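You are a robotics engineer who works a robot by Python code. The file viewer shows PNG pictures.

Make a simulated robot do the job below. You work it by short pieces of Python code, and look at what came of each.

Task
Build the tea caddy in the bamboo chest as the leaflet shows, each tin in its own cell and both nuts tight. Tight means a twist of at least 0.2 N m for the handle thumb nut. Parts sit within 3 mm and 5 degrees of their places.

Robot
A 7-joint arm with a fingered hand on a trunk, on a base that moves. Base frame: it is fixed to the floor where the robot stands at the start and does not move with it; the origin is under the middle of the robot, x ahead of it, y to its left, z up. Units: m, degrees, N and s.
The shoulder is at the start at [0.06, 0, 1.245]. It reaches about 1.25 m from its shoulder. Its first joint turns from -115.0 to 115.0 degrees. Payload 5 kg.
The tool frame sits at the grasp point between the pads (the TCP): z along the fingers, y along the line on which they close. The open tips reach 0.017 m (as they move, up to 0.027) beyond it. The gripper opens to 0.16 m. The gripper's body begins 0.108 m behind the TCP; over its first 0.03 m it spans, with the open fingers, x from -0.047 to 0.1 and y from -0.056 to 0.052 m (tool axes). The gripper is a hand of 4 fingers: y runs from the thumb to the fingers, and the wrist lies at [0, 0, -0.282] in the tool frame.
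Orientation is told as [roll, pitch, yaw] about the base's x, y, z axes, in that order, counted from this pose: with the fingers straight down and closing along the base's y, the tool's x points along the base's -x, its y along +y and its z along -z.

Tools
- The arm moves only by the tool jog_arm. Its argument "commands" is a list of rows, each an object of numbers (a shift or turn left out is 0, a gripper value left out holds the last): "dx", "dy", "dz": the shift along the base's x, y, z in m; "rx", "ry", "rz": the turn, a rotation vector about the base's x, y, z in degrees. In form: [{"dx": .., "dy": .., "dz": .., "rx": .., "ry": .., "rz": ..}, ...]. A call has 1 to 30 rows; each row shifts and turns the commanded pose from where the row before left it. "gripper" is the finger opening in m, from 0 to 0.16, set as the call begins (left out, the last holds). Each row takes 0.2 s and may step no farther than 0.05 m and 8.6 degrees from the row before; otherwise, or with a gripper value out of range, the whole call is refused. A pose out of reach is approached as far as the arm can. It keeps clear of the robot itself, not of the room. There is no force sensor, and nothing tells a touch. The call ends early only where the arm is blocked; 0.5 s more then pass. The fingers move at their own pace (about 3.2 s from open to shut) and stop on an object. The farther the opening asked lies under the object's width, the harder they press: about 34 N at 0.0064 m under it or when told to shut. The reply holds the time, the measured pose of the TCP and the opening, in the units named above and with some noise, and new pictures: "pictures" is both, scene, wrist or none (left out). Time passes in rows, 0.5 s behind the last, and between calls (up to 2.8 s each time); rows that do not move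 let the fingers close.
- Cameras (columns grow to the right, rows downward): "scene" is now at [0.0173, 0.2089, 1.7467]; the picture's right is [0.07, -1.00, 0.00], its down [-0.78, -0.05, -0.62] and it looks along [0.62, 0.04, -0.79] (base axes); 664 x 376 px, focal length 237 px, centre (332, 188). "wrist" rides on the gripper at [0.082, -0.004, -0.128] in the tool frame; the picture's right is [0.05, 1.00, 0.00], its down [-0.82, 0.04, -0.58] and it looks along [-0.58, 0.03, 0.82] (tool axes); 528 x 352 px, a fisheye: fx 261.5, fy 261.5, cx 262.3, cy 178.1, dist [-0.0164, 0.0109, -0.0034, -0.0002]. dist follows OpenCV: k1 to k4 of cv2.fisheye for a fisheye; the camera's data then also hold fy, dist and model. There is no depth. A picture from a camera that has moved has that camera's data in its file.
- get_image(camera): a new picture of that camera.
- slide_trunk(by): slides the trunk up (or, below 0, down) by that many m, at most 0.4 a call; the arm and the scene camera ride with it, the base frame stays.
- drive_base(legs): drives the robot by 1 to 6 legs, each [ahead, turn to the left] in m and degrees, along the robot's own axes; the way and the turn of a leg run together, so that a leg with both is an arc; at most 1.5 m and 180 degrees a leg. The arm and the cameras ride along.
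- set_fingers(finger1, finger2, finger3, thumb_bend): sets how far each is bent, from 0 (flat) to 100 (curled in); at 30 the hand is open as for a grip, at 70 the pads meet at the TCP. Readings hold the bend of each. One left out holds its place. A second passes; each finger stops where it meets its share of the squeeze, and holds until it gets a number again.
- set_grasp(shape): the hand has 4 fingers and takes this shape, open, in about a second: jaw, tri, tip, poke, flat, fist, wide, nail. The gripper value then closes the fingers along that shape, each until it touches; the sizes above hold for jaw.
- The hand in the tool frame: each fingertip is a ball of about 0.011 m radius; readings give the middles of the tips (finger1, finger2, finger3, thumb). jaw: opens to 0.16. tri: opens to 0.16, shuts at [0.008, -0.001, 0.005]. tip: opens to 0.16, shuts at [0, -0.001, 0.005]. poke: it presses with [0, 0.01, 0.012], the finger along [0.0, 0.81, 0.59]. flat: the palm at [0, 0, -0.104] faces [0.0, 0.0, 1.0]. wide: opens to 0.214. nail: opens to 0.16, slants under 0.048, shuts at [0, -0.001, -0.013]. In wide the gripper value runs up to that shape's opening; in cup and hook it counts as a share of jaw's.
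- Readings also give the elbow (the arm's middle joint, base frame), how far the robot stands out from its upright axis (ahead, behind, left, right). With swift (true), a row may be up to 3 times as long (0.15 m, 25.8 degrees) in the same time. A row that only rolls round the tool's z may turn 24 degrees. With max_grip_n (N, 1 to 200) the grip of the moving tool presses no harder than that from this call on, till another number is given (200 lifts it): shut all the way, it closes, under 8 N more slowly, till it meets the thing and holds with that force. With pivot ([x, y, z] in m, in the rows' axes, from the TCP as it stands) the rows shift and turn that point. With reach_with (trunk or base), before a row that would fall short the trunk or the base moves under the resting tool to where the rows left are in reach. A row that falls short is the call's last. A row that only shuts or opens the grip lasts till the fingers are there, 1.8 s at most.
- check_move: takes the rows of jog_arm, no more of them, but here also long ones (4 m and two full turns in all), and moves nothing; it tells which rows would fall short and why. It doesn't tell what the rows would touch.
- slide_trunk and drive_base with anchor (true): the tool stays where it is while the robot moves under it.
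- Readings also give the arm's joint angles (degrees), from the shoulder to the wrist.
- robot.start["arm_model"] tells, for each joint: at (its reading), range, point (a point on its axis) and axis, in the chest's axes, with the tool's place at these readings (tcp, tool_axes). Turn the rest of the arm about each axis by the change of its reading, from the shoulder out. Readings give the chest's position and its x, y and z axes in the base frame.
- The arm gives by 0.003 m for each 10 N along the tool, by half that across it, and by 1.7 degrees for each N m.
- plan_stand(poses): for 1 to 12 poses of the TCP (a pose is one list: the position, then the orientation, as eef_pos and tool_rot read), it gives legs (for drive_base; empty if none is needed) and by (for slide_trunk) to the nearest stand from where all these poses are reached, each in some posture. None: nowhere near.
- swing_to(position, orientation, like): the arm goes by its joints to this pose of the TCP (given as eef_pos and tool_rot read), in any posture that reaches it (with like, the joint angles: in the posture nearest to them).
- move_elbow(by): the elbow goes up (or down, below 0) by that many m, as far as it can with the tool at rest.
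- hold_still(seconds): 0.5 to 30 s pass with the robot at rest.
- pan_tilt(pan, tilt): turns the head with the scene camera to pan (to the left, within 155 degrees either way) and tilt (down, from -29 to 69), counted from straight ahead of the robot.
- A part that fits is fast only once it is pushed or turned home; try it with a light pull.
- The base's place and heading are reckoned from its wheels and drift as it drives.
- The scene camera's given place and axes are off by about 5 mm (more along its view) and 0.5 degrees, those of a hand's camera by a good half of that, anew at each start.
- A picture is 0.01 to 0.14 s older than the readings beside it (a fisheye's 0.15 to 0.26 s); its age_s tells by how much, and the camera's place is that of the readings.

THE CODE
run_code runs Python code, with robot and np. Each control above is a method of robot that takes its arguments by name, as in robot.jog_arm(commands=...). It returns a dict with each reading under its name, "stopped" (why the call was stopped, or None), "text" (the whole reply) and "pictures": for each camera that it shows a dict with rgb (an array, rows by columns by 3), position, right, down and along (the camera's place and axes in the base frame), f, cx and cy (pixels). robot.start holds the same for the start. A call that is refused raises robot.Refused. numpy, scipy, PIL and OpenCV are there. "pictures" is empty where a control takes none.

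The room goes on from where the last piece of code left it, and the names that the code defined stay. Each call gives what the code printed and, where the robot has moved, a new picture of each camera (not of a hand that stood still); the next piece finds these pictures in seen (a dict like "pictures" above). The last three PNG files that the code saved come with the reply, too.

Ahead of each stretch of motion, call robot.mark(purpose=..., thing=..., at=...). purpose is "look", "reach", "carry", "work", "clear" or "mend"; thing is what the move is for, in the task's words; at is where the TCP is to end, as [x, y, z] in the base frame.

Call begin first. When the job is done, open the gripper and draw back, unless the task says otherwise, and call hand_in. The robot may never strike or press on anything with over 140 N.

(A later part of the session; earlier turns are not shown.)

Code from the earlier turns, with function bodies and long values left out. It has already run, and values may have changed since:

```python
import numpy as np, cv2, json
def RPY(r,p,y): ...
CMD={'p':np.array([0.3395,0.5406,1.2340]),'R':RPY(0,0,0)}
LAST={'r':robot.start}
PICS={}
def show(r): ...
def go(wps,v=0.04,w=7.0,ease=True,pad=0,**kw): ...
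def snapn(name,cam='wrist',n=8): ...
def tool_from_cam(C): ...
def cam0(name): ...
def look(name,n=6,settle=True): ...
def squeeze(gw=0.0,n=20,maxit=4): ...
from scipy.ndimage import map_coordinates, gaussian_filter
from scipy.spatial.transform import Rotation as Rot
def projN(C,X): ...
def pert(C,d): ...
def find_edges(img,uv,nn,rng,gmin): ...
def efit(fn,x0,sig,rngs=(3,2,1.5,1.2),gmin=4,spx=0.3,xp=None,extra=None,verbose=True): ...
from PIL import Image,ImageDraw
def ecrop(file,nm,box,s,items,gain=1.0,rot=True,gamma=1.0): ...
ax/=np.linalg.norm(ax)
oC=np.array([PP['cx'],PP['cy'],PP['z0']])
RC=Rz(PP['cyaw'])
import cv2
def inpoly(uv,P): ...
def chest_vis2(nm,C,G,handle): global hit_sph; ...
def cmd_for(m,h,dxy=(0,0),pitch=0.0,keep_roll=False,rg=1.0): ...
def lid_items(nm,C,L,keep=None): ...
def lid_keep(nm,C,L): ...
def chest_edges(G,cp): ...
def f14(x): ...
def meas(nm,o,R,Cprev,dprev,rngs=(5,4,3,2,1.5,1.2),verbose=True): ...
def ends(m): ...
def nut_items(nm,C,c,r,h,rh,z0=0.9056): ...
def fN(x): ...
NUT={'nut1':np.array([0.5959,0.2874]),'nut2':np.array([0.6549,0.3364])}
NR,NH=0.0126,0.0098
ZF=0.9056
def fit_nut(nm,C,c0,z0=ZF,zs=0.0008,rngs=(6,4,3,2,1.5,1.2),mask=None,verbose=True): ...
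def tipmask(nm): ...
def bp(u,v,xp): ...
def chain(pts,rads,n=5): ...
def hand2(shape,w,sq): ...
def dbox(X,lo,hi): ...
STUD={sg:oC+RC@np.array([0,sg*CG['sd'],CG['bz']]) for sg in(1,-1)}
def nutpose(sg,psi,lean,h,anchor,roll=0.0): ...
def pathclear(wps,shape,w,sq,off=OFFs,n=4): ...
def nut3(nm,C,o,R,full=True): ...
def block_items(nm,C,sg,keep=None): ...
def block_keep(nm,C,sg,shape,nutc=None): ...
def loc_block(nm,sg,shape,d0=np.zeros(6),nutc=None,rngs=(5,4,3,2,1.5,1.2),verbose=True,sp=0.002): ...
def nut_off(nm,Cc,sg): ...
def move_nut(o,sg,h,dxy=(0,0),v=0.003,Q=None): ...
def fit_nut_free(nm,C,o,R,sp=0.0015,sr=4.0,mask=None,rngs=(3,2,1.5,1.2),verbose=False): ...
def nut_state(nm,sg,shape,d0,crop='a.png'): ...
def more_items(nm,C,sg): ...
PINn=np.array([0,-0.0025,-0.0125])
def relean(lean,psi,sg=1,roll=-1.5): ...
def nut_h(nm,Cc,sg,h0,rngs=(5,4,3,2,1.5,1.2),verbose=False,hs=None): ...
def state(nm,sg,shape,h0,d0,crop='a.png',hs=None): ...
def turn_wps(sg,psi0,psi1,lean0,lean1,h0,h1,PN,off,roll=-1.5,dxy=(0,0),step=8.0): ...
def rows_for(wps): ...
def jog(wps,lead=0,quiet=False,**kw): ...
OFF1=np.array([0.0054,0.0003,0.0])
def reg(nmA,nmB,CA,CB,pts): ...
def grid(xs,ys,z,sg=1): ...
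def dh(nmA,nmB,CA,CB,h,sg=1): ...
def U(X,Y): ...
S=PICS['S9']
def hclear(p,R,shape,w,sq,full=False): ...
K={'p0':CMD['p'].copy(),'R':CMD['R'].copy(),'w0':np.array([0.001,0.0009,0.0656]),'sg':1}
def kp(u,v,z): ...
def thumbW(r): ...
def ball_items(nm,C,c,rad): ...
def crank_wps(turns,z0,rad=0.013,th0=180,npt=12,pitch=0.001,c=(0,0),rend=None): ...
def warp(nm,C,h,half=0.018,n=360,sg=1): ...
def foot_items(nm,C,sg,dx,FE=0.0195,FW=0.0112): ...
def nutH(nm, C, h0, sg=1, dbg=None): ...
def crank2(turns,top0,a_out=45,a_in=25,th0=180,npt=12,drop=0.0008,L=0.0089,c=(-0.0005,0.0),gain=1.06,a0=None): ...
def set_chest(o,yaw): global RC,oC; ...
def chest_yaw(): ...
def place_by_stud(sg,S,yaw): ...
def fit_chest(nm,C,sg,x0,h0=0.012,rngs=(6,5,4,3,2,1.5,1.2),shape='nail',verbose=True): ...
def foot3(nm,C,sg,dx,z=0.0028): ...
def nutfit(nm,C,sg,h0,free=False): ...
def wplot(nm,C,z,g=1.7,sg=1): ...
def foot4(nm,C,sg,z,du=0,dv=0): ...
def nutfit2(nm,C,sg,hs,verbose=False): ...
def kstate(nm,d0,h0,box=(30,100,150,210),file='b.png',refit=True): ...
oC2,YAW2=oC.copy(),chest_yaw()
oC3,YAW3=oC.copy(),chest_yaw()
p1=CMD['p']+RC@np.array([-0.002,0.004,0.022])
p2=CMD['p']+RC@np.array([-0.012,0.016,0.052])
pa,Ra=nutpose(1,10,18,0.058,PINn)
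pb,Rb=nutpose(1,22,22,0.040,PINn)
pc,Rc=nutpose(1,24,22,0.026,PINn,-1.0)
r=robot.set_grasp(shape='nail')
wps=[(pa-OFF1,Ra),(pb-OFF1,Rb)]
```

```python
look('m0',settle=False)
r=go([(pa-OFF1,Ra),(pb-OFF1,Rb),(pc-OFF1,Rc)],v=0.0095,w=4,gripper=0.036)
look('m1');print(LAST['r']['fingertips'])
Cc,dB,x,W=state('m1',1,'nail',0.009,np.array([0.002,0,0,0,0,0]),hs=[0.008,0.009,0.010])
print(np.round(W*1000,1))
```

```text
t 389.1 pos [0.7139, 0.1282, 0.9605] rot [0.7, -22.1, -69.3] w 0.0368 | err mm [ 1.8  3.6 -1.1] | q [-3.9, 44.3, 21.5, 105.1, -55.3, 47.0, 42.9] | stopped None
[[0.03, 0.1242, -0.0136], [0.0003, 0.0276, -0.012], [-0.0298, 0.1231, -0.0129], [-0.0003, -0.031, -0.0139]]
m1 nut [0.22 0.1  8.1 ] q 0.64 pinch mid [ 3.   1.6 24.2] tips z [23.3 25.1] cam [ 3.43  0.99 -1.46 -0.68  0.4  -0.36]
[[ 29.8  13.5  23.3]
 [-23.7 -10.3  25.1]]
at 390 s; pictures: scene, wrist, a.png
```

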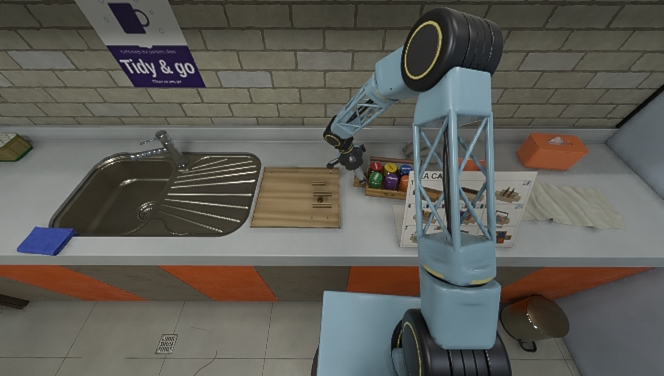

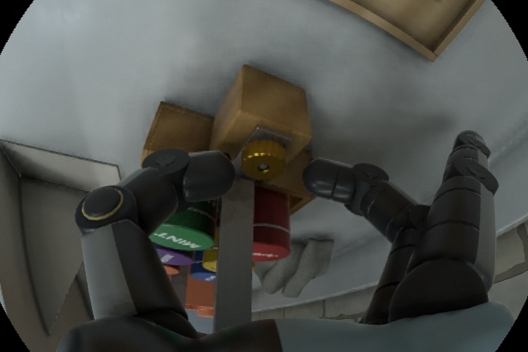

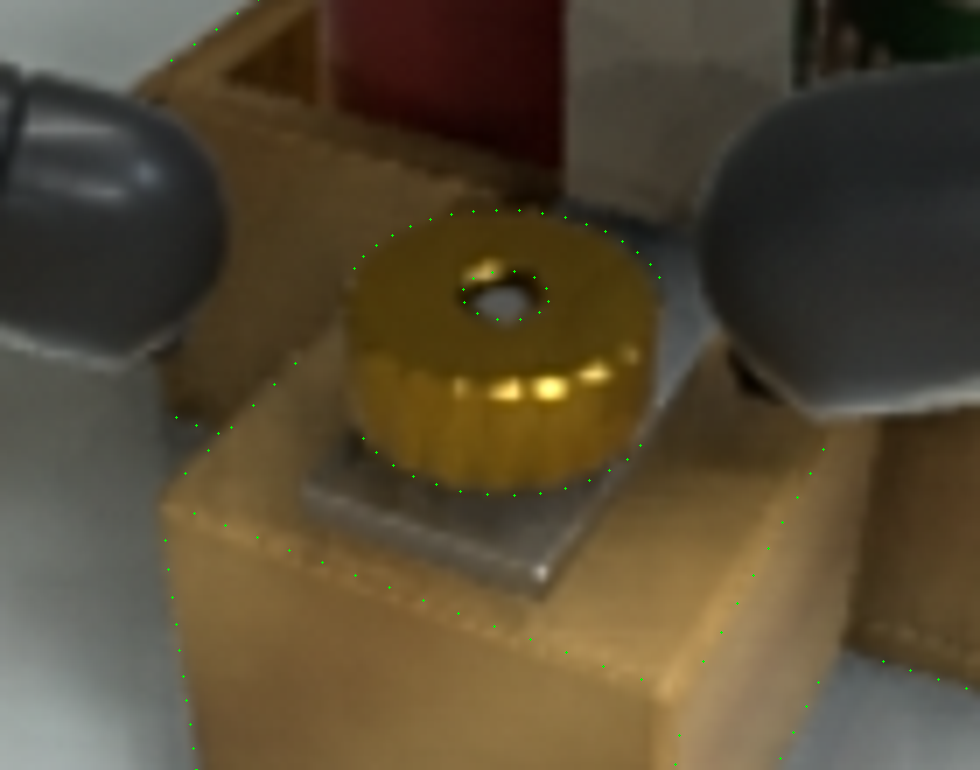

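```python
DXY=np.array([-0.0036,-0.0018]);dm1=dB.copy()
pd,Rd=nutpose(1,24,22,0.0173,PINn,-1.0);pd=pd-OFF1+RC@np.r_[DXY,0]
go([(CMD['p']+RC@np.r_[DXY,-0.002],Rd),(pd,Rd)],v=0.005)
robot.mark(purpose='work',thing='first brass thumb nut: tighten',at=pd.round(4).tolist())
r=squeeze(0.0,30)
snapn('m2',n=6)
Cc,dB,x,W=state('m2',1,'nail',0.0085,dm1,hs=[0.008,0.009]);print(np.round(W*1000,1));CM2,dm2=Cc,dB.copy()
```

```text
t 390.5 pos [0.7088, 0.125, 0.9517] rot [0.7, -22.1, -69.3] w 0.0364 | err mm [ 0.4  2.  -1.2] | q [-4.3, 44.7, 20.9, 105.8, -56.0, 46.1, 43.9] | stopped None
t 392.9 pos [0.7091, 0.1251, 0.9521] rot [0.7, -22.1, -69.3] w 0.0204 | err mm [ 0.7  2.1 -0.8] | q [-4.2, 44.7, 21.0, 105.7, -55.9, 46.1, 43.9] | stopped None
[[0.0305, 0.0991, 0.0027], [-0.0006, 0.021, -0.0126], [-0.0304, 0.1077, -0.001], [-0.0003, -0.0224, -0.0151]]
m2 nut [0.44 0.22 8.4 ] q 0.66 pinch mid [ 0.   0.2 16.6] tips z [15.5 17.7] cam [ 5.31  0.96 -1.4  -0.66  0.54 -0.59]
[[ 20.1   8.4  15.5]
 [-20.1  -8.   17.7]]
at 393 s; pictures: scene, wrist, a.png
```

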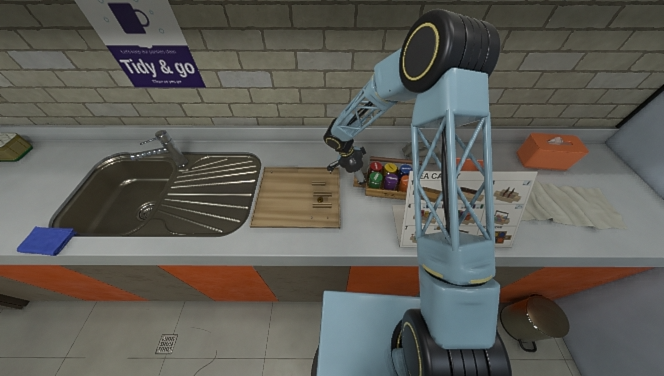

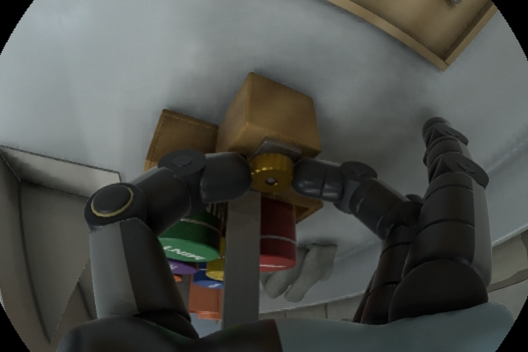

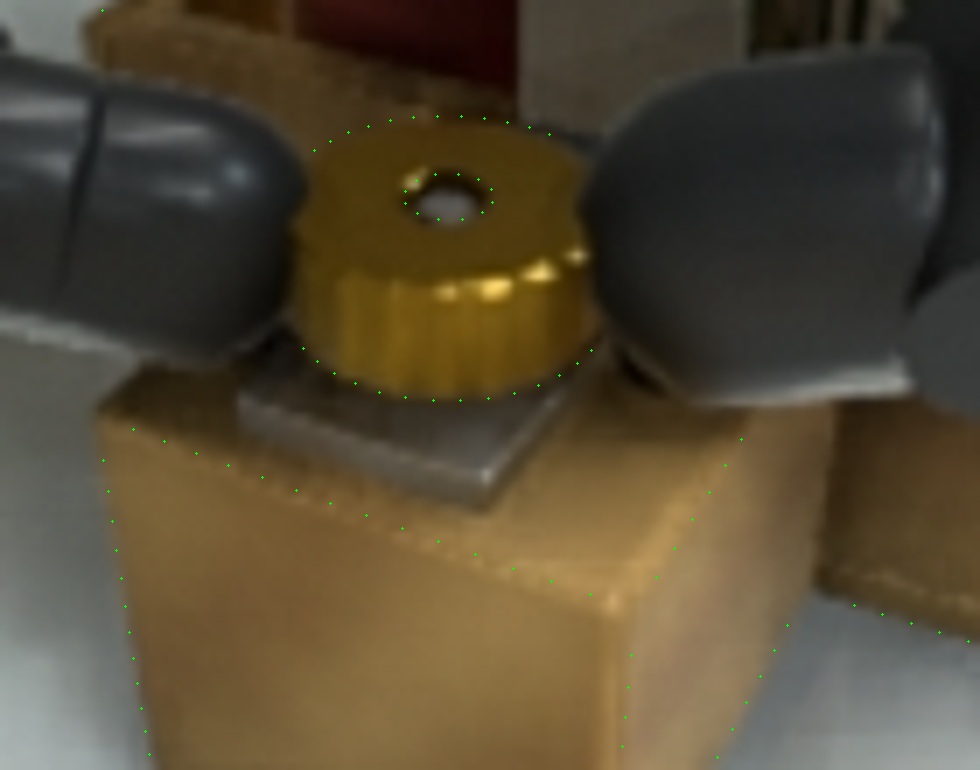

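```python
ANC=np.array([0,-0.0005,-0.0138])
def spin_wps(deg,step=5.0,dz=0.0,dxy=(0,0)):
    n=max(1,int(np.ceil(abs(deg)/step)));c=CMD['p']+CMD['R']@ANC;out=[]
    for f in np.linspace(0,1,n+1)[1:]:
        R=Rot.from_euler('z',deg*f,degrees=True).as_matrix()@CMD['R'];out.append((c+f*np.array([dxy[0],dxy[1],dz])-R@ANC,R))
    return out
def rerr(n=1):
    r=LAST['r'];return np.round(np.degrees(Rot.from_matrix(RPY(*r['tool_rot'])@CMD['R'].T).as_rotvec()),2)
def unwrap(nm,C,h,sg=1,xy=(0,0),a0=None,span=70,n=561):
    cp=RC.T@(C['position']-STUD[sg]);ac=np.degrees(np.arctan2(cp[1],cp[0]));a=(ac if a0 is None else a0)+np.linspace(-span,span,n);z=np.linspace(h+NH+0.001,h-0.001,48)
    A,Z=np.meshgrid(np.radians(a),z);X=STUD[sg]+np.stack([xy[0]+0.0123*np.cos(A).ravel(),xy[1]+0.0123*np.sin(A).ravel(),Z.ravel()],1)@RC.T
    uv=projN(C,X).astype(np.float32);im=cv2.remap(np.asarray(PICS[nm]['rgb'],np.float32),uv[:,0].reshape(A.shape),uv[:,1].reshape(A.shape),cv2.INTER_CUBIC)
    return a,im,ac
def knurl(nm,C,h,sg=1,xy=(0,0),Ns=(24,)):
    a,im,ac=unwrap(nm,C,h,sg,xy,span=50,n=401);g=np.log(im[...,0]+im[...,1]+10);out=[]
    for lab,rows in(('side',slice(16,38)),('edge',slice(2,11))):
        p=g[rows].mean(0);p=p-gaussian_filter(p,30);w=np.hanning(len(p))
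        F=[(p*w*np.exp(-1j*N*np.radians(a))).sum()/w.sum() for N in Ns];i=int(np.argmax(np.abs(F)))
        out.append((lab,Ns[i],round(float(abs(F[i])),3),round(float((-np.degrees(np.angle(F[i]))/Ns[i])%(360/Ns[i])),1)))
    return round(ac,1),out
print('rot err',rerr(),knurl('m2',CM2,0.0084,1,x[:2],Ns=range(16,40)),knurl('m2',CM2,0.0084,1,x[:2]));xm2=x.copy()
wps=spin_wps(-22.5,4.5)
print(pathclear(wps,'nail',0.02,True,off=OFF1))
r=jog(wps)
look('m3');print('rot err',rerr(),LAST['r']['fingertips'])
Cc,dB,x,W=state('m3',1,'nail',0.0085,dm2/0.7,hs=[0.008,0.009]);print(np.round(W*1000,1));CM3,dm3,xm3=Cc,dB.copy(),x.copy()
print(knurl('m3',CM3,x[2],1,x[:2]))
Image.fromarray(np.clip(np.vstack([unwrap(n_,C_,x_[2],1,x_[:2],a0=105,span=80,n=961)[1] for n_,C_,x_ in(('m2',CM2,xm2),('m3',CM3,xm3))])*2,0,255).astype(np.uint8)).resize((961,288)).save('b.png')
```

```text
rot err [-0.19  0.23  0.08] (np.float64(117.1), [('side', 22, 0.016, 1.9), ('edge', 22, 0.066, 2.5)]) (np.float64(117.1), [('side', 24, 0.013, 11.3), ('edge', 24, 0.057, 12.7)])
[('foot', 4), ('foot', 5), ('foot', 5), ('foot', 5), ('foot', 5)]
t 394.4 pos [0.7081, 0.1256, 0.9514] rot [1.0, -22.1, -91.8] w 0.0193 | err mm [ 1.7  3.2 -1.5] | q [-5.2, 47.3, 20.0, 99.6, -46.1, 53.5, 55.8] | stopped None
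rot err [-0.2   0.1  -0.14] [[0.03, 0.095, 0.0045], [0.0004, 0.0198, -0.0126], [-0.0304, 0.1077, -0.001], [0.0006, -0.0215, -0.0139]]
m3 nut [0.34 0.03 7.31] q 0.42 pinch mid [-0.5  0.4 14.2] tips z [13.9 14.6] cam [ 2.9   1.13 -3.45 -1.19  0.3  -0.02]
[[ 20.2   0.7  13.9]
 [-21.1   0.1  14.6]]
(np.float64(95.7), [('side', 24, 0.014, 5.0), ('edge', 24, 0.061, 7.9)])
at 395 s; pictures: scene, wrist, a.png, b.png
```

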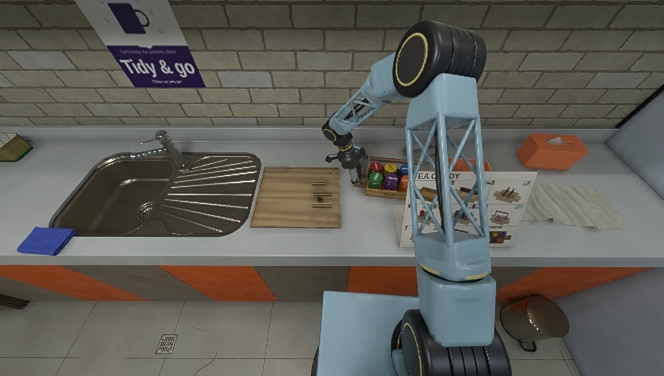

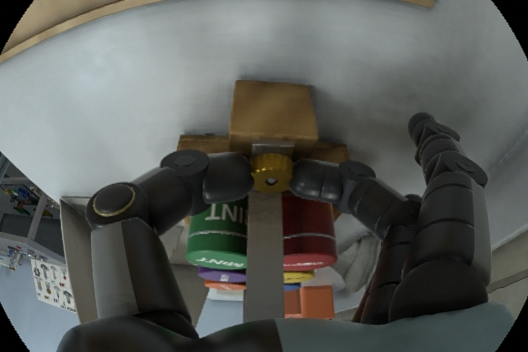

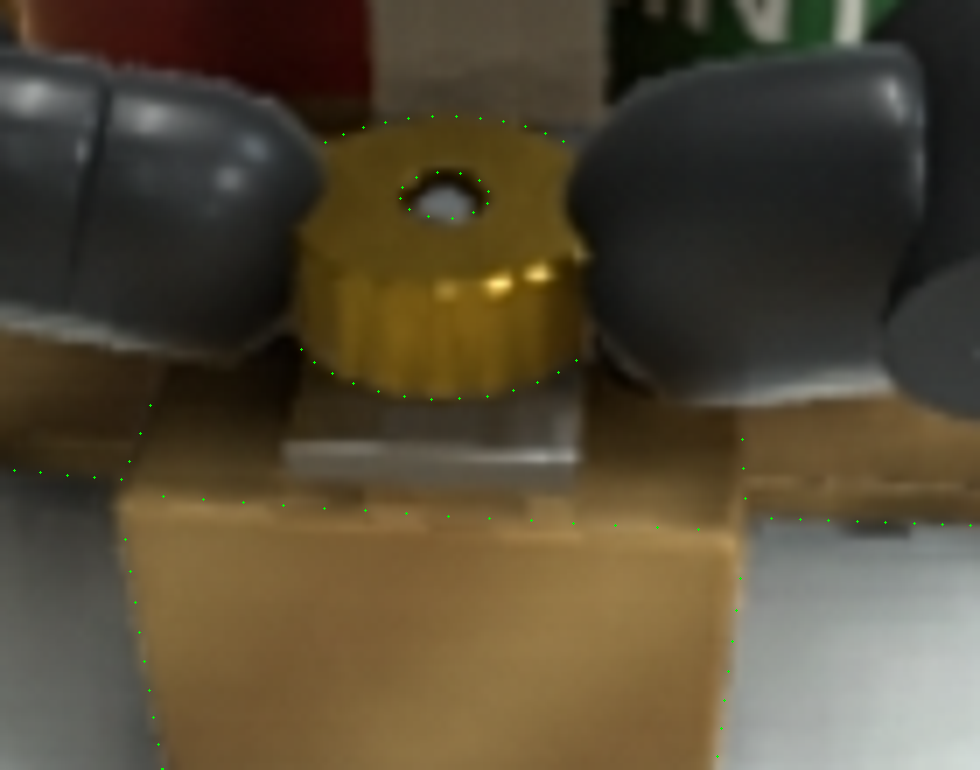

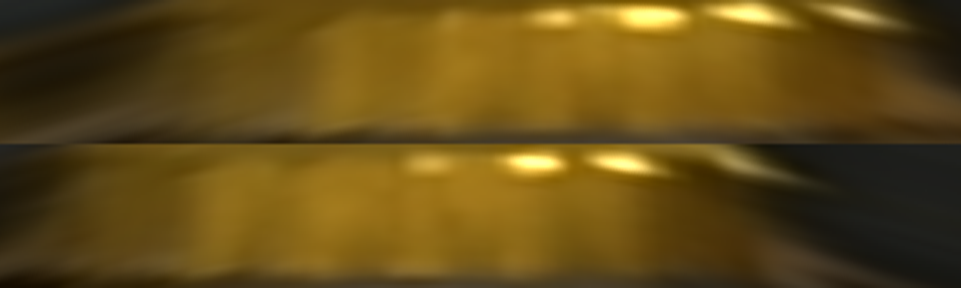

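```python
wps=spin_wps(-24,4.8,dz=0.0006)
print(pathclear(wps,'nail',0.02,True,off=OFF1),hclear(wps[-1][0]+OFF1,wps[-1][1],'nail',0.02,True))
r=jog(wps)
look('m4');print('rot err',rerr(),LAST['r']['fingertips'])
Cc,dB,x,W=state('m4',1,'nail',0.008,dm3/0.7,hs=[0.007,0.008,0.009]);print(np.round(W*1000,1));CM4,dm4,xm4=Cc,dB.copy(),x.copy()
Image.fromarray(np.clip(np.vstack([unwrap(n_,C_,x_[2],1,x_[:2],a0=95,span=80,n=961)[1] for n_,C_,x_ in(('m2',CM2,xm2),('m3',CM3,xm3),('m4',CM4,xm4))])*2,0,255).astype(np.uint8)).resize((961,432)).save('b.png')
```

```text
[('foot', 5), ('foot', 5), ('foot', 5), ('foot', 5), ('foot', 5)] [('foot', 5), ('block', 5), ('chest', 13)]
t 396.4 pos [0.7053, 0.1257, 0.9522] rot [1.0, -22.3, -115.6] w 0.018 | err mm [ 1.   3.1 -1.3] | q [-5.2, 49.8, 18.5, 93.1, -35.5, 60.4, 68.5] | stopped None
rot err [-0.14  0.17  0.56] [[0.03, 0.095, 0.0045], [0.0004, 0.0198, -0.0126], [-0.0304, 0.1077, -0.001], [0.0006, -0.0215, -0.0139]]
m4 nut [-0.46  0.13  6.68] q 0.5 pinch mid [-1.2 -0.4 14. ] tips z [14. 14.] cam [-0.48  1.55 -5.81 -1.44 -0.1   0.84]
[[ 18.   -7.9  14. ]
 [-20.5   7.2  14. ]]
at 397 s; pictures: scene, wrist, a.png, b.png
```

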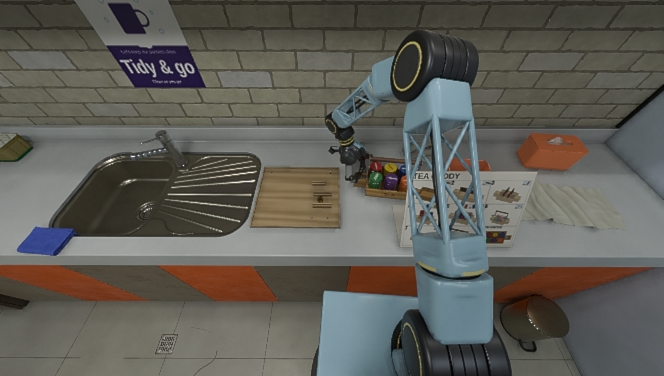

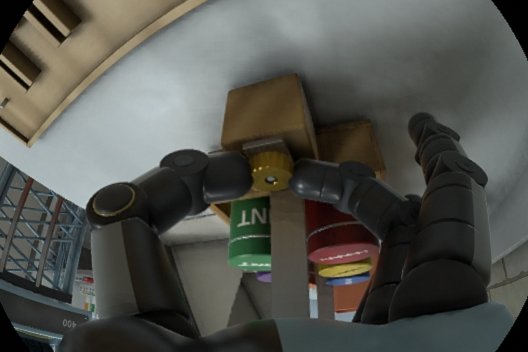

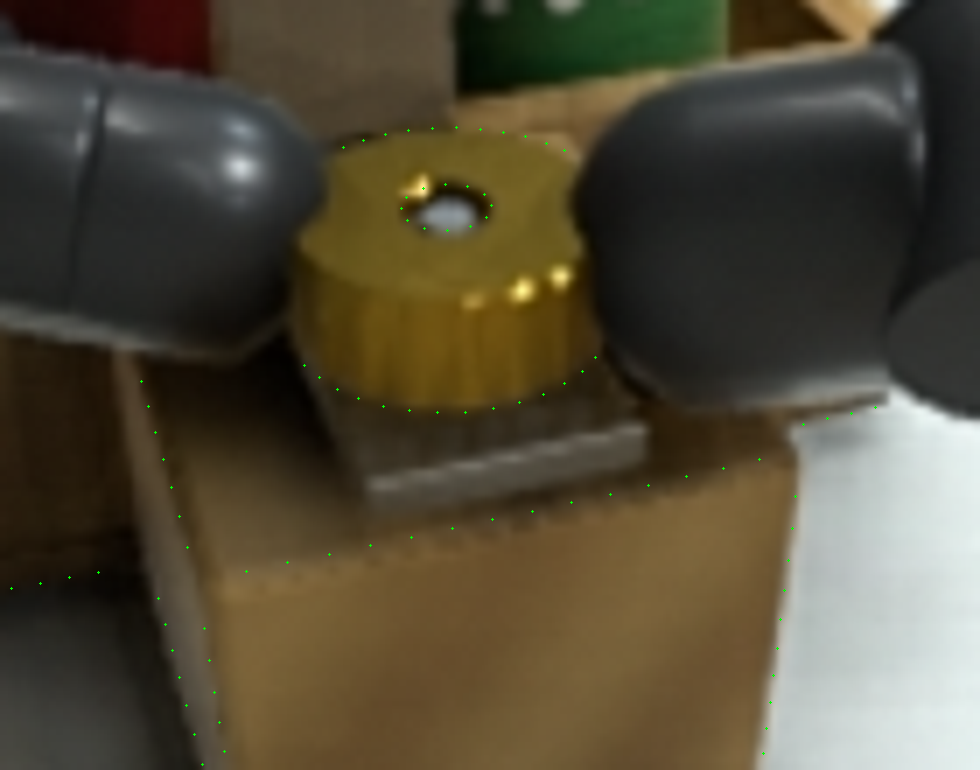

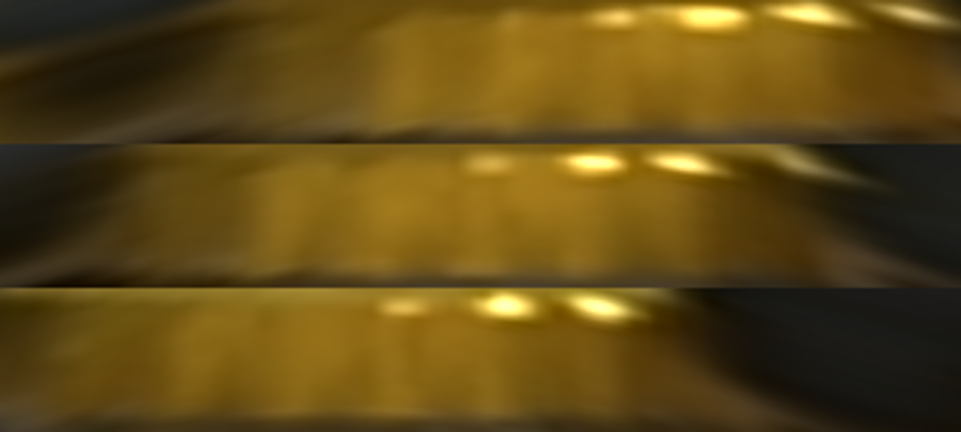

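```python
RCAM=np.array([[0.05,1.0,0.0],[-0.82,0.04,-0.58],[-0.58,0.03,0.82]]).T
# camera axes in the tool from many free pictures (mean), then the give in each picture
Ms=[]
for nm,P in PICS.items():
    if P.get('model')=='fisheye' and 'reading' in P and 'tool_rot' in P['reading']:
        Ms.append(RPY(*P['reading']['tool_rot']).T@np.c_[P['right'],P['down'],P['along']])
RCAM=Rot.from_matrix(Ms).mean().as_matrix()
def give(nm):
    P=PICS[nm];Rm=Rot.from_matrix(np.c_[P['right'],P['down'],P['along']]).as_matrix()@RCAM.T
    return np.round(np.degrees(Rot.from_matrix(Rm@P['cmd'][1].T).as_rotvec()),2)
for nm in('n12','n18','n19','t1','t2','t3','k2','k3','k4','k6','k7','k9','m1','m2','m3','m4'): print(nm,give(nm),PICS[nm]['reading']['tool_rot'])
for nm in('m1','m2','m3','m4'):
    set_chest(oC3,YAW3);it,x=fit_chest(nm,pert(cam0(nm),np.array([0.003,0.001,0,0,0.4,-0.2])),1,[0,0,0],h0=0.008,verbose=False)
set_chest(oC3,YAW3)
```

```text
n12 [-0.06  0.04  0.22] [1.4, -12.0, -68.1]
n18 [-0.11  0.03  0.15] [1.4, -12.0, -68.1]
n19 [ 0.26  0.18 -0.2 ] [1.5, -15.7, -68.8]
t1 [ 0.12  0.02 -0.04] [1.7, -22.0, -116.5]
t2 [0.07 0.13 0.07] [1.3, -21.8, -48.4]
t3 [-0.17  0.02  0.12] [1.7, -22.1, -116.5]
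k2 [-0.42  0.07 -0.05] [-0.1, -10.3, -86.5]
k3 [-0.33  0.08 -0.01] [-0.2, -10.3, -86.5]
k4 [-0.26  1.13  0.34] [-1.2, -10.3, -86.1]
k6 [-0.4   0.2  -0.04] [-0.2, -10.3, -86.4]
k7 [-0.28  2.02  0.46] [-2.0, -10.1, -85.8]
k9 [-0.24  3.27  0.93] [-3.4, -9.8, -85.1]
m1 [-0.05  0.3   0.02] [0.7, -22.1, -69.3]
m2 [-0.09  0.27 -0.05] [0.7, -22.1, -69.3]
m3 [-0.09  0.1  -0.07] [0.9, -22.2, -92.1]
m4 [-0.16  0.13  0.65] [0.9, -22.2, -115.4]
shift [-0.17  0.78  0.19 -0.34 -0.33  0.03] oC [ 0.7051 -0.0095  0.9011] yaw -3.31
shift [-1.69  0.82  0.4  -0.55 -0.38  0.19] oC [ 0.7041 -0.0095  0.9011] yaw -3.1
shift [-0.09  0.81 -0.45 -0.94 -0.45 -0.22] oC [ 0.7036 -0.0093  0.9011] yaw -3.94
shift [ 0.62  2.05 -1.49 -4.67 -0.48  0.01] oC [ 0.7018 -0.0079  0.9011] yaw -4.99
at 397 s; pictures: none, as the robot has not moved
```

```python
Cm4=pert(cam0('m4'),np.array([0.003,0.001,0,0,0.4,-0.2]))
it,x=fit_chest('m4',Cm4,1,[0,0,-1],h0=0.008,rngs=(3,2,1.5,1.2));C_=it[0][1]
pt,Rt=tool_from_cam(C_);tp=np.array(PICS['m4']['reading']['fingertips']);print(np.round((pt+tp@Rt.T-STUD[1])@RC*1000,1))
print(hclear(pt,Rt,'nail',0.02,True,True))
bl=sum([ball_items('m4',C_,pt+Rt@tp[i],0.011) for i in(0,2)],[])
ecrop('a.png','m4',(190,60,500,310),4,it+more_items('m4',C_,1)+bl,gain=1.8)
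set_chest(oC3,YAW3)
```

```text
m4/te 14/14 -0.93~0.39 | m4/be 14/14 0.18~0.33 | m4/t+ 7/7 -0.20~0.13 | m4/v+ 12/12 -0.09~0.43 | m4/b+ 12/12 -0.27~0.44 | m4/wb+ 8/12 0.71~0.31 | m4/wv+ 10/10 -0.31~0.26 | m4/r+ 2/2 0.08~0.01 | m4/v- 12/12 -0.02~0.22 | m4/wb- 4/5 -0.03~0.08 | m4/r- 5/5 0.09~0.31
shift [ 1.34  0.83 -1.12 -4.52 -0.97 -0.46] oC [ 0.7034 -0.0092  0.9011] yaw -4.62
[[ 96.3 -15.2 -11.1]
 [ 18.1  -7.9  14.3]
 [ 89.  -69.4  17.9]
 [-20.4   7.1  14.4]]
{'upright': 16, 'bar': 22, 'foot': 2, 'block': 1, 'chest': 13, 'tins': 16, 'leaf': 201, 'counter': 28, 'tub': 283}
at 397 s; pictures: a.png
```

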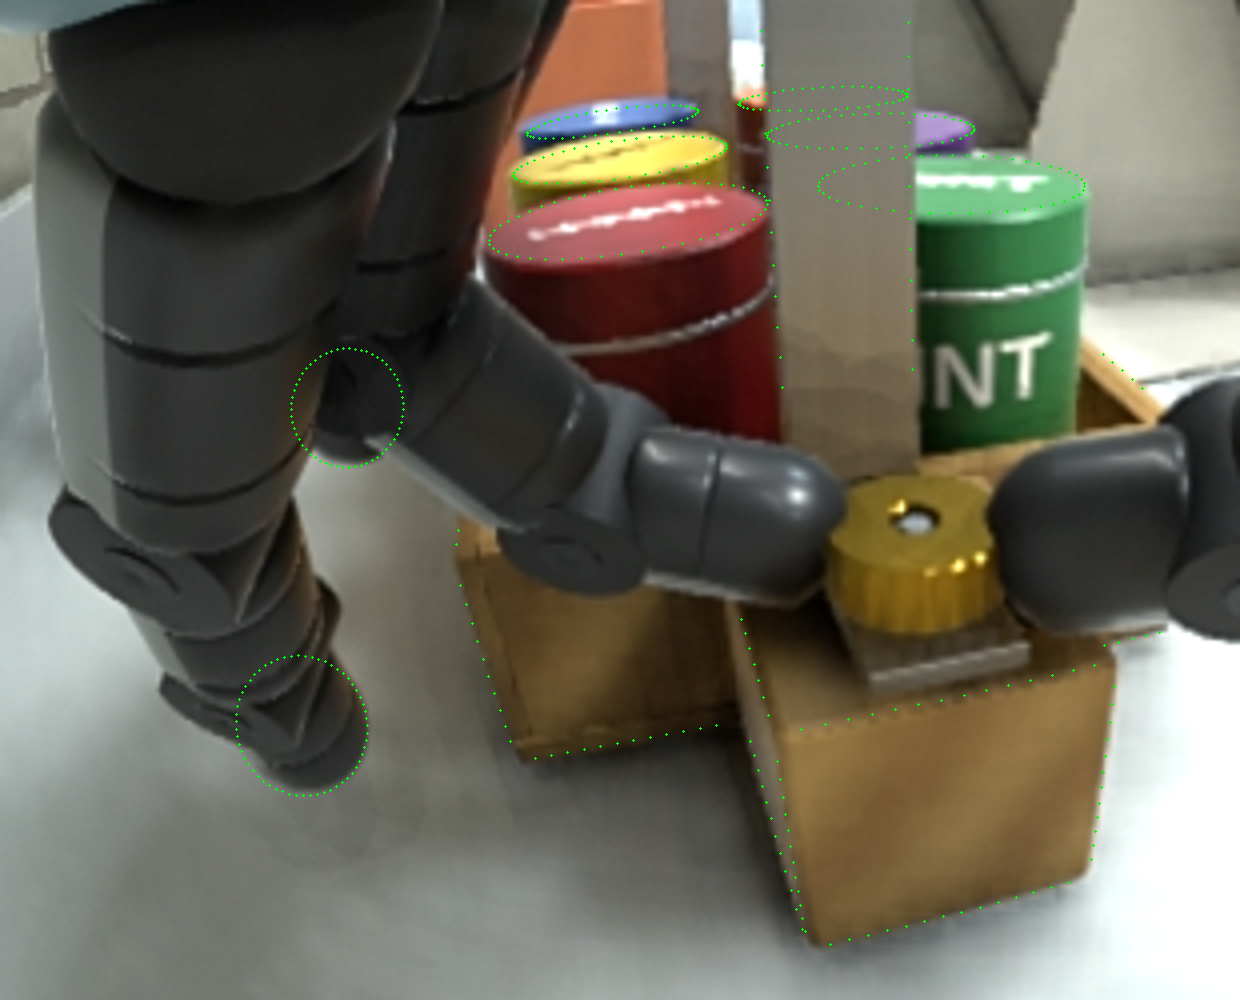

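```python
set_chest(np.array([0.7034,-0.0092,oC3[2]]),-4.6);oC4,YAW4=oC.copy(),chest_yaw()
wps=spin_wps(35,7,dz=0.0003,dxy=(-0.0008,0))
print(pathclear(wps,'nail',0.033,False,off=OFF1))
robot.mark(purpose='work',thing='first brass thumb nut: tighten',at=wps[-1][0].round(4).tolist())
r=jog(wps,lead=2,gripper=0.033)
r=squeeze(0.0,34)
snapn('m5',n=8);print('give',give('m5'))
Cc,dB,x,W=state('m5',1,'nail',0.008,dm2/0.7,hs=[0.007,0.008,0.009],crop='c.png');print(np.round(W*1000,1));CM5,dm5,xm5=Cc,dB.copy(),x.copy()
r=jog(spin_wps(-22.5,4.5))
look('m6',n=8);print('give',give('m6'),LAST['r']['fingertips'])
Cc,dB,x,W=state('m6',1,'nail',0.008,dm3/0.7,hs=[0.007,0.008,0.009]);print(np.round(W*1000,1));CM6,dm6,xm6=Cc,dB.copy(),x.copy()
Image.fromarray(np.clip(np.vstack([unwrap(n_,C_,x_[2],1,x_[:2],a0=95,span=80,n=961)[1] for n_,C_,x_ in(('m2',CM2,xm2),('m3',CM3,xm3),('m4',CM4,xm4),('m5',CM5,xm5),('m6',CM6,xm6))])*2,0,255).astype(np.uint8)).resize((961,600)).save('b.png')
```

```text
[('block', 6), ('block', 7), ('block', 7), ('block', 7), ('block', 7)]
t 399.8 pos [0.7087, 0.126, 0.9531] rot [0.8, -22.2, -81.2] w 0.034 | err mm [ 2.1  3.4 -0.7] | q [-4.8, 46.1, 20.7, 102.5, -50.8, 50.4, 50.3] | stopped None
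t 402.1 pos [0.7073, 0.1257, 0.952] rot [0.6, -22.3, -80.7] w 0.02 | err mm [ 0.7  3.1 -1.8] | q [-4.7, 46.1, 20.7, 102.5, -50.9, 50.3, 50.0] | stopped None
[[0.0299, 0.1004, 0.0027], [0.0003, 0.0195, -0.0134], [-0.0302, 0.0975, 0.0042], [0.0003, -0.0206, -0.015]]
give [-0.29  0.36  0.  ]
m5 nut [0.62 0.18 8.49] q 0.5 pinch mid [-0.4  0.2 16.3] tips z [15.6 16.9] cam [ 6.09  1.04 -2.56 -0.56  0.29 -1.37]
[[ 19.3   4.3  15.6]
 [-20.   -3.9  16.9]]
t 403.5 pos [0.7063, 0.1244, 0.9514] rot [0.9, -22.0, -103.5] w 0.0184 | err mm [ 1.7  2.  -2.4] | q [-4.9, 48.4, 19.6, 96.5, -40.8, 57.1, 61.8] | stopped None
give [0.   0.11 0.1 ] [[0.0298, 0.0948, 0.0033], [0.0003, 0.0195, -0.0134], [-0.0294, 0.0934, 0.0047], [-0.0002, -0.0208, -0.0137]]
m6 nut [-0.31  0.02  6.87] q 0.49 pinch mid [-1.2 -1.5 14.9] tips z [15.1 14.6] cam [ 1.96  2.87 -4.35 -1.28 -0.15 -0.18]
[[ 18.8  -4.3  15.1]
 [-21.1   1.3  14.6]]
at 404 s; pictures: scene, wrist, c.png, a.png, b.png
```

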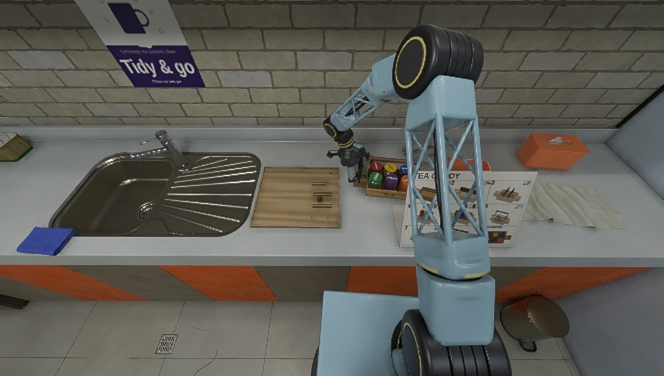

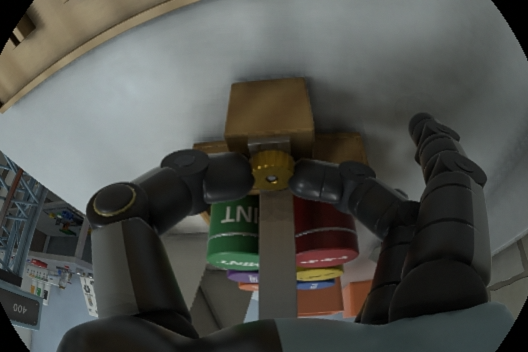

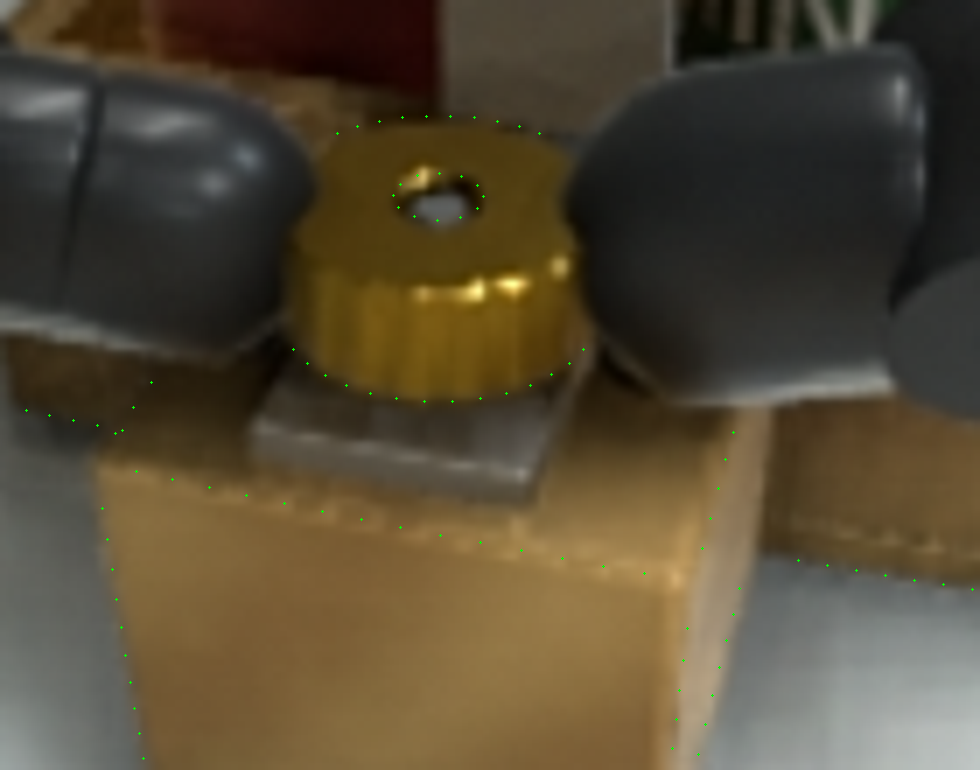

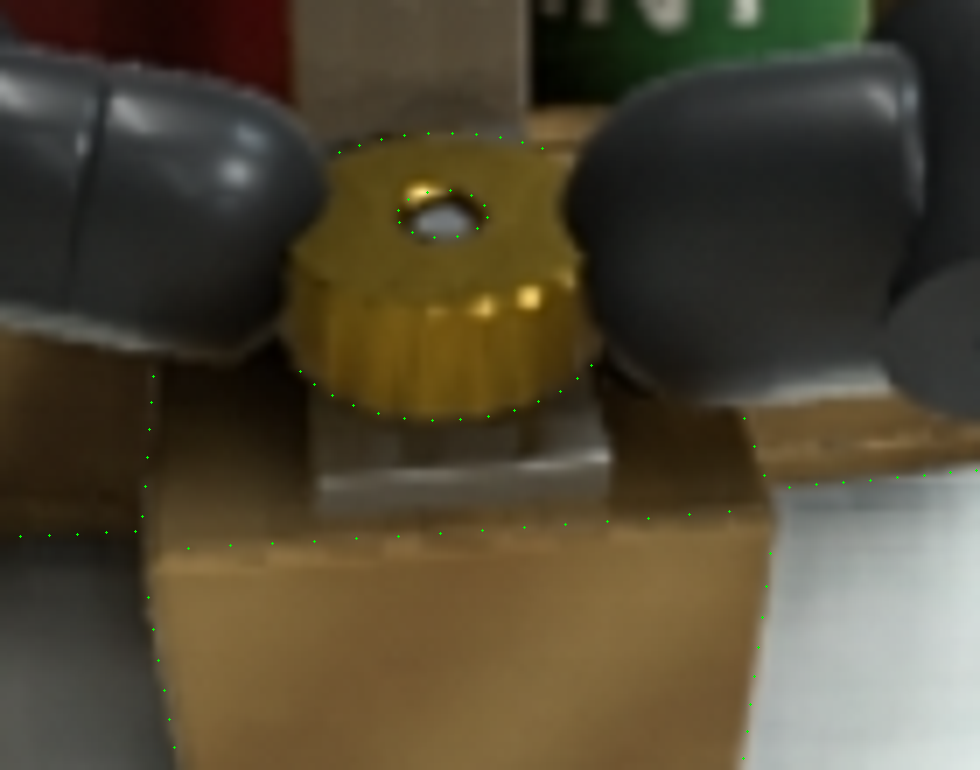

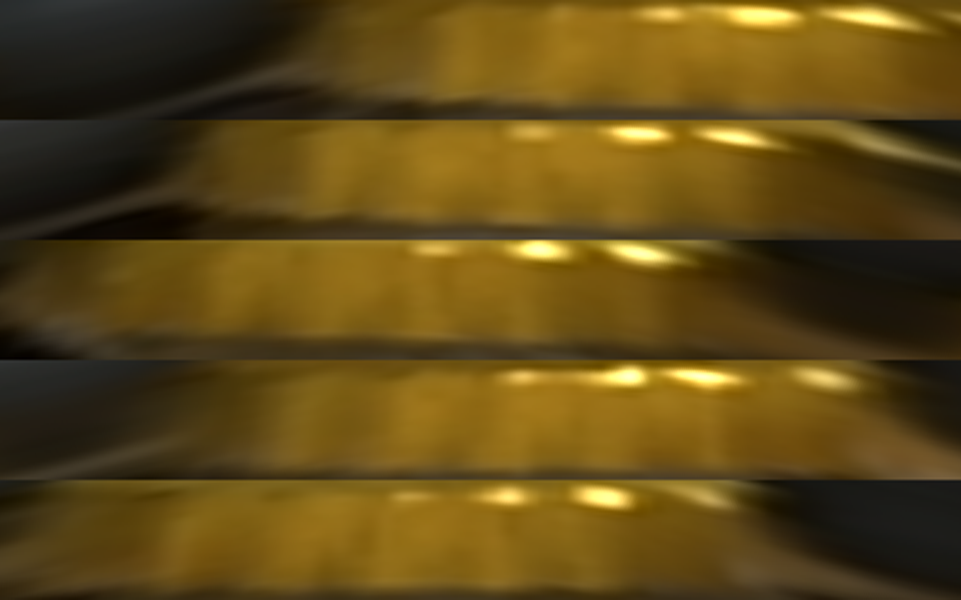

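```python
r=jog(spin_wps(-6,3))
look('m7',n=12);print('give',give('m7'),LAST['r']['fingertips'])
def pair(names,box=(235,135,310,205),s=9,g=2.0,file='a.png'):
    Image.fromarray(np.hstack([np.array(Image.fromarray(np.clip(np.asarray(PICS[n]['rgb'])*g,0,255).astype(np.uint8)).crop(box).resize(((box[2]-box[0])*s,(box[3]-box[1])*s),Image.BICUBIC).rotate(180)) for n in names])).save(file)
pair(['m6','m7'])
Cc,dB,x,W=state('m7',1,'nail',0.008,dm6/0.7,hs=[0.007,0.008],crop=None);CM7,dm7,xm7=Cc,dB.copy(),x.copy()
Image.fromarray(np.clip(np.vstack([unwrap(n_,C_,x_[2],1,x_[:2],a0=85,span=80,n=961)[1] for n_,C_,x_ in(('m6',CM6,xm6),('m7',CM7,xm7))])*2,0,255).astype(np.uint8)).resize((961,300)).save('b.png')
```

```text
t 405.4 pos [0.7061, 0.125, 0.9529] rot [0.7, -21.9, -109.0] w 0.0181 | err mm [ 2.1  2.5 -0.9] | q [-5.0, 48.9, 19.1, 94.9, -38.0, 58.7, 64.6] | stopped None
give [0.06 0.35 0.52] [[0.0295, 0.0933, 0.0044], [0.0003, 0.0195, -0.0134], [-0.0294, 0.0934, 0.0047], [-0.0002, -0.0208, -0.0137]]
m7 nut [-0.74  0.12  6.91] q 0.52 pinch mid [-1.5 -1.2 15.3] tips z [15.6 15.1] cam [ 3.24  1.93 -4.4  -1.32 -0.41 -0.21]
at 406 s; pictures: scene, wrist, a.png, b.png
```

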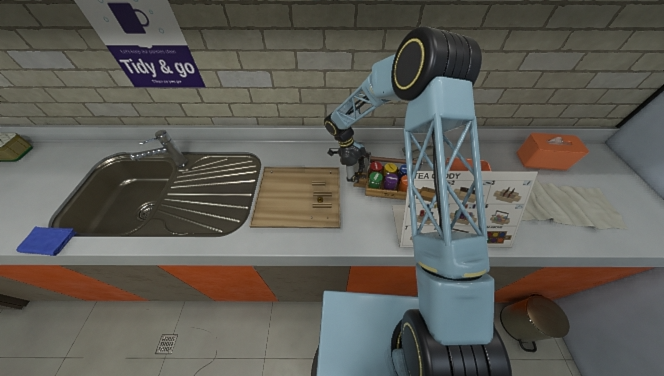

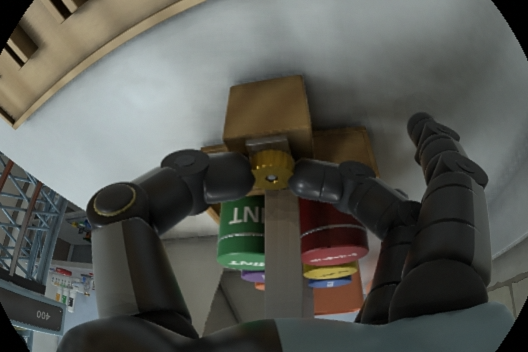

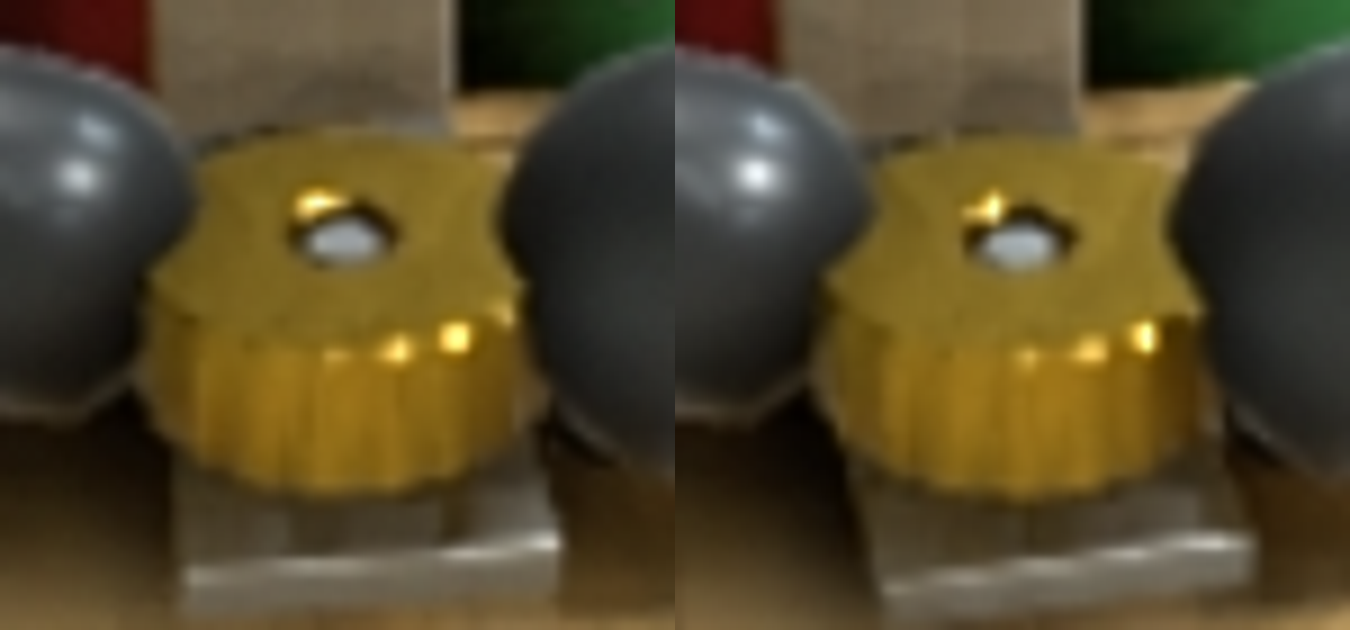

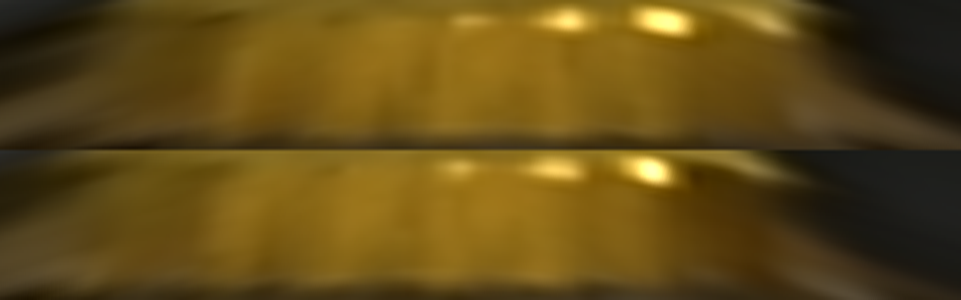

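```python
def nutcam(nm,h0):
    # nut fitted in the raw calibrated camera (free x,y at fixed height), azimuths in the world
    C=cam0(nm);m=tipmask(nm);pt,Rt=tool_from_cam(C);c0=pt+Rt@ANC;best=None
    for dx in(-0.002,0,0.002):
        for dy in(-0.002,0,0.002):
            o=c0+[dx,dy,-0.007];it0=lambda x:[i for i in nut3(nm,C,o+np.r_[x,0],np.eye(3)) if i[4]!='near']
            keep=[~m(projN(C,i[2])) for i in it0([0,0])];f=lambda x:[(a,b,X[k],T[k],l) for (a,b,X,T,l),k in zip(it0(x),keep) if k.any()]
            x,sd,M=efit(f,[0,0],[0.004,0.004],rngs=(3,2,1.5,1.2),verbose=False)
            q=np.concatenate([np.where(ok,np.minimum(np.abs(((projN(C,X)-e)*nn).sum(1)),1.5),1.5) for (_,C,X,T,l),(e,nn,ok) in zip(f(x),M)]).mean()
            if best is None or q<best[0]: best=(q,o+np.r_[x,0])
    return C,best[1],best[0]
def stripes(nm):
    C,o,q=nutcam(nm,0);cp=C['position']-o;ac=np.degrees(np.arctan2(cp[1],cp[0]));a=ac+np.linspace(-55,55,441);A,Z=np.meshgrid(np.radians(a),np.linspace(0.0015,0.0075,25))
    X=o+np.stack([0.0123*np.cos(A).ravel(),0.0123*np.sin(A).ravel(),Z.ravel()],1);uv=projN(C,X)
    im=np.asarray(PICS[nm]['rgb'],float);p=np.log(map_coordinates(im[...,0]+im[...,1],[uv[:,1],uv[:,0]],order=3).reshape(A.shape).mean(0));p=p-gaussian_filter(p,24)
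    return a,p,q
import matplotlib;matplotlib.use('Agg');import matplotlib.pyplot as plt
fig,ax=plt.subplots(figsize=(13,9));S={}
for i,nm in enumerate(('t1','t2','t3','m2','m3','m4','m5','m6','m7')):
    a,p,q=stripes(nm);S[nm]=(a,p);ax.plot(a,p-0.1*i);ax.text(20,-0.1*i,nm+' %.2f'%q)
ax.grid();ax.set_xticks(np.arange(0,180,10));fig.savefig('a.png',dpi=90)
for N in range(18,28):
    F=[(p*np.hanning(len(p))*np.exp(-1j*N*np.radians(a))).sum()/220 for a,p in S.values()];print(N,round(np.mean(np.abs(F)),4),np.round((-np.degrees(np.angle(F))/N)%(360/N),1))
```

```text
Traceback (most recent call last):
  File "code203", line 18, in <module>
    import matplotlib;matplotlib.use('Agg');import matplotlib.pyplot as plt
    ^^^^^^^^^^^^^^^^^
ModuleNotFoundError: No module named 'matplotlib'
at 406 s; pictures: none, as the robot has not moved
```

```python
S={};I=Image.new('RGB',(1300,900),'white');d=ImageDraw.Draw(I)
for g in range(0,181,10): d.line([(g*7,0),(g*7,900)],fill=(220,220,220));d.text((g*7,2),str(g),fill=0)
for i,nm in enumerate(('t1','t2','t3','m2','m3','m4','m5','m6','m7')):
    a,p,q=stripes(nm);S[nm]=(a,p);d.line([(x*7,70+95*i-y*700) for x,y in zip(a,p)],fill=(200,0,0),width=2);d.text((1220,70+95*i),nm+' %.2f'%q,fill=0)
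I.save('a.png')
for N in range(18,28):
    F=np.array([(p*np.hanning(len(p))*np.exp(-1j*N*np.radians(a))).sum()/220 for a,p in S.values()]);print(N,round(np.mean(np.abs(F)),4),np.round((-np.degrees(np.angle(F))/N)%(360/N),1))
```

```text
18 0.0079 [ 1.  10.2  5.8  0.8 18.5  3.8  0.2  1.6  2.4]
19 0.0083 [ 3.  16.   7.   4.5 13.7  4.6  3.8  3.6  4. ]
20 0.0112 [ 4.9  3.2  8.5  8.8 17.4  6.5  7.3  6.   5.9]
21 0.014 [ 7.1  9.  10.6 13.3  3.8  9.  11.1  8.8  8.5]
22 0.0151 [ 9.4 14.3 12.7  1.2  7.8 11.5 14.9 11.8 11.3]
23 0.0142 [11.7  3.7 14.9  6.  11.5 13.9  2.9 14.7 14. ]
24 0.0116 [13.8  9.2  1.9 10.3 15.   1.2  7.1  2.5  1.6]
25 0.0081 [ 1.4 14.4  4.5 14.4  3.9  3.9 11.2  6.   4.9]
26 0.0049 [3.9 5.6 7.  4.2 7.9 6.7 1.4 9.6 8.5]
27 0.0028 [ 6.5 11.4  9.5  7.9 12.5 10.2  6.1 13.1 12.3]
at 406 s; pictures: a.png
```

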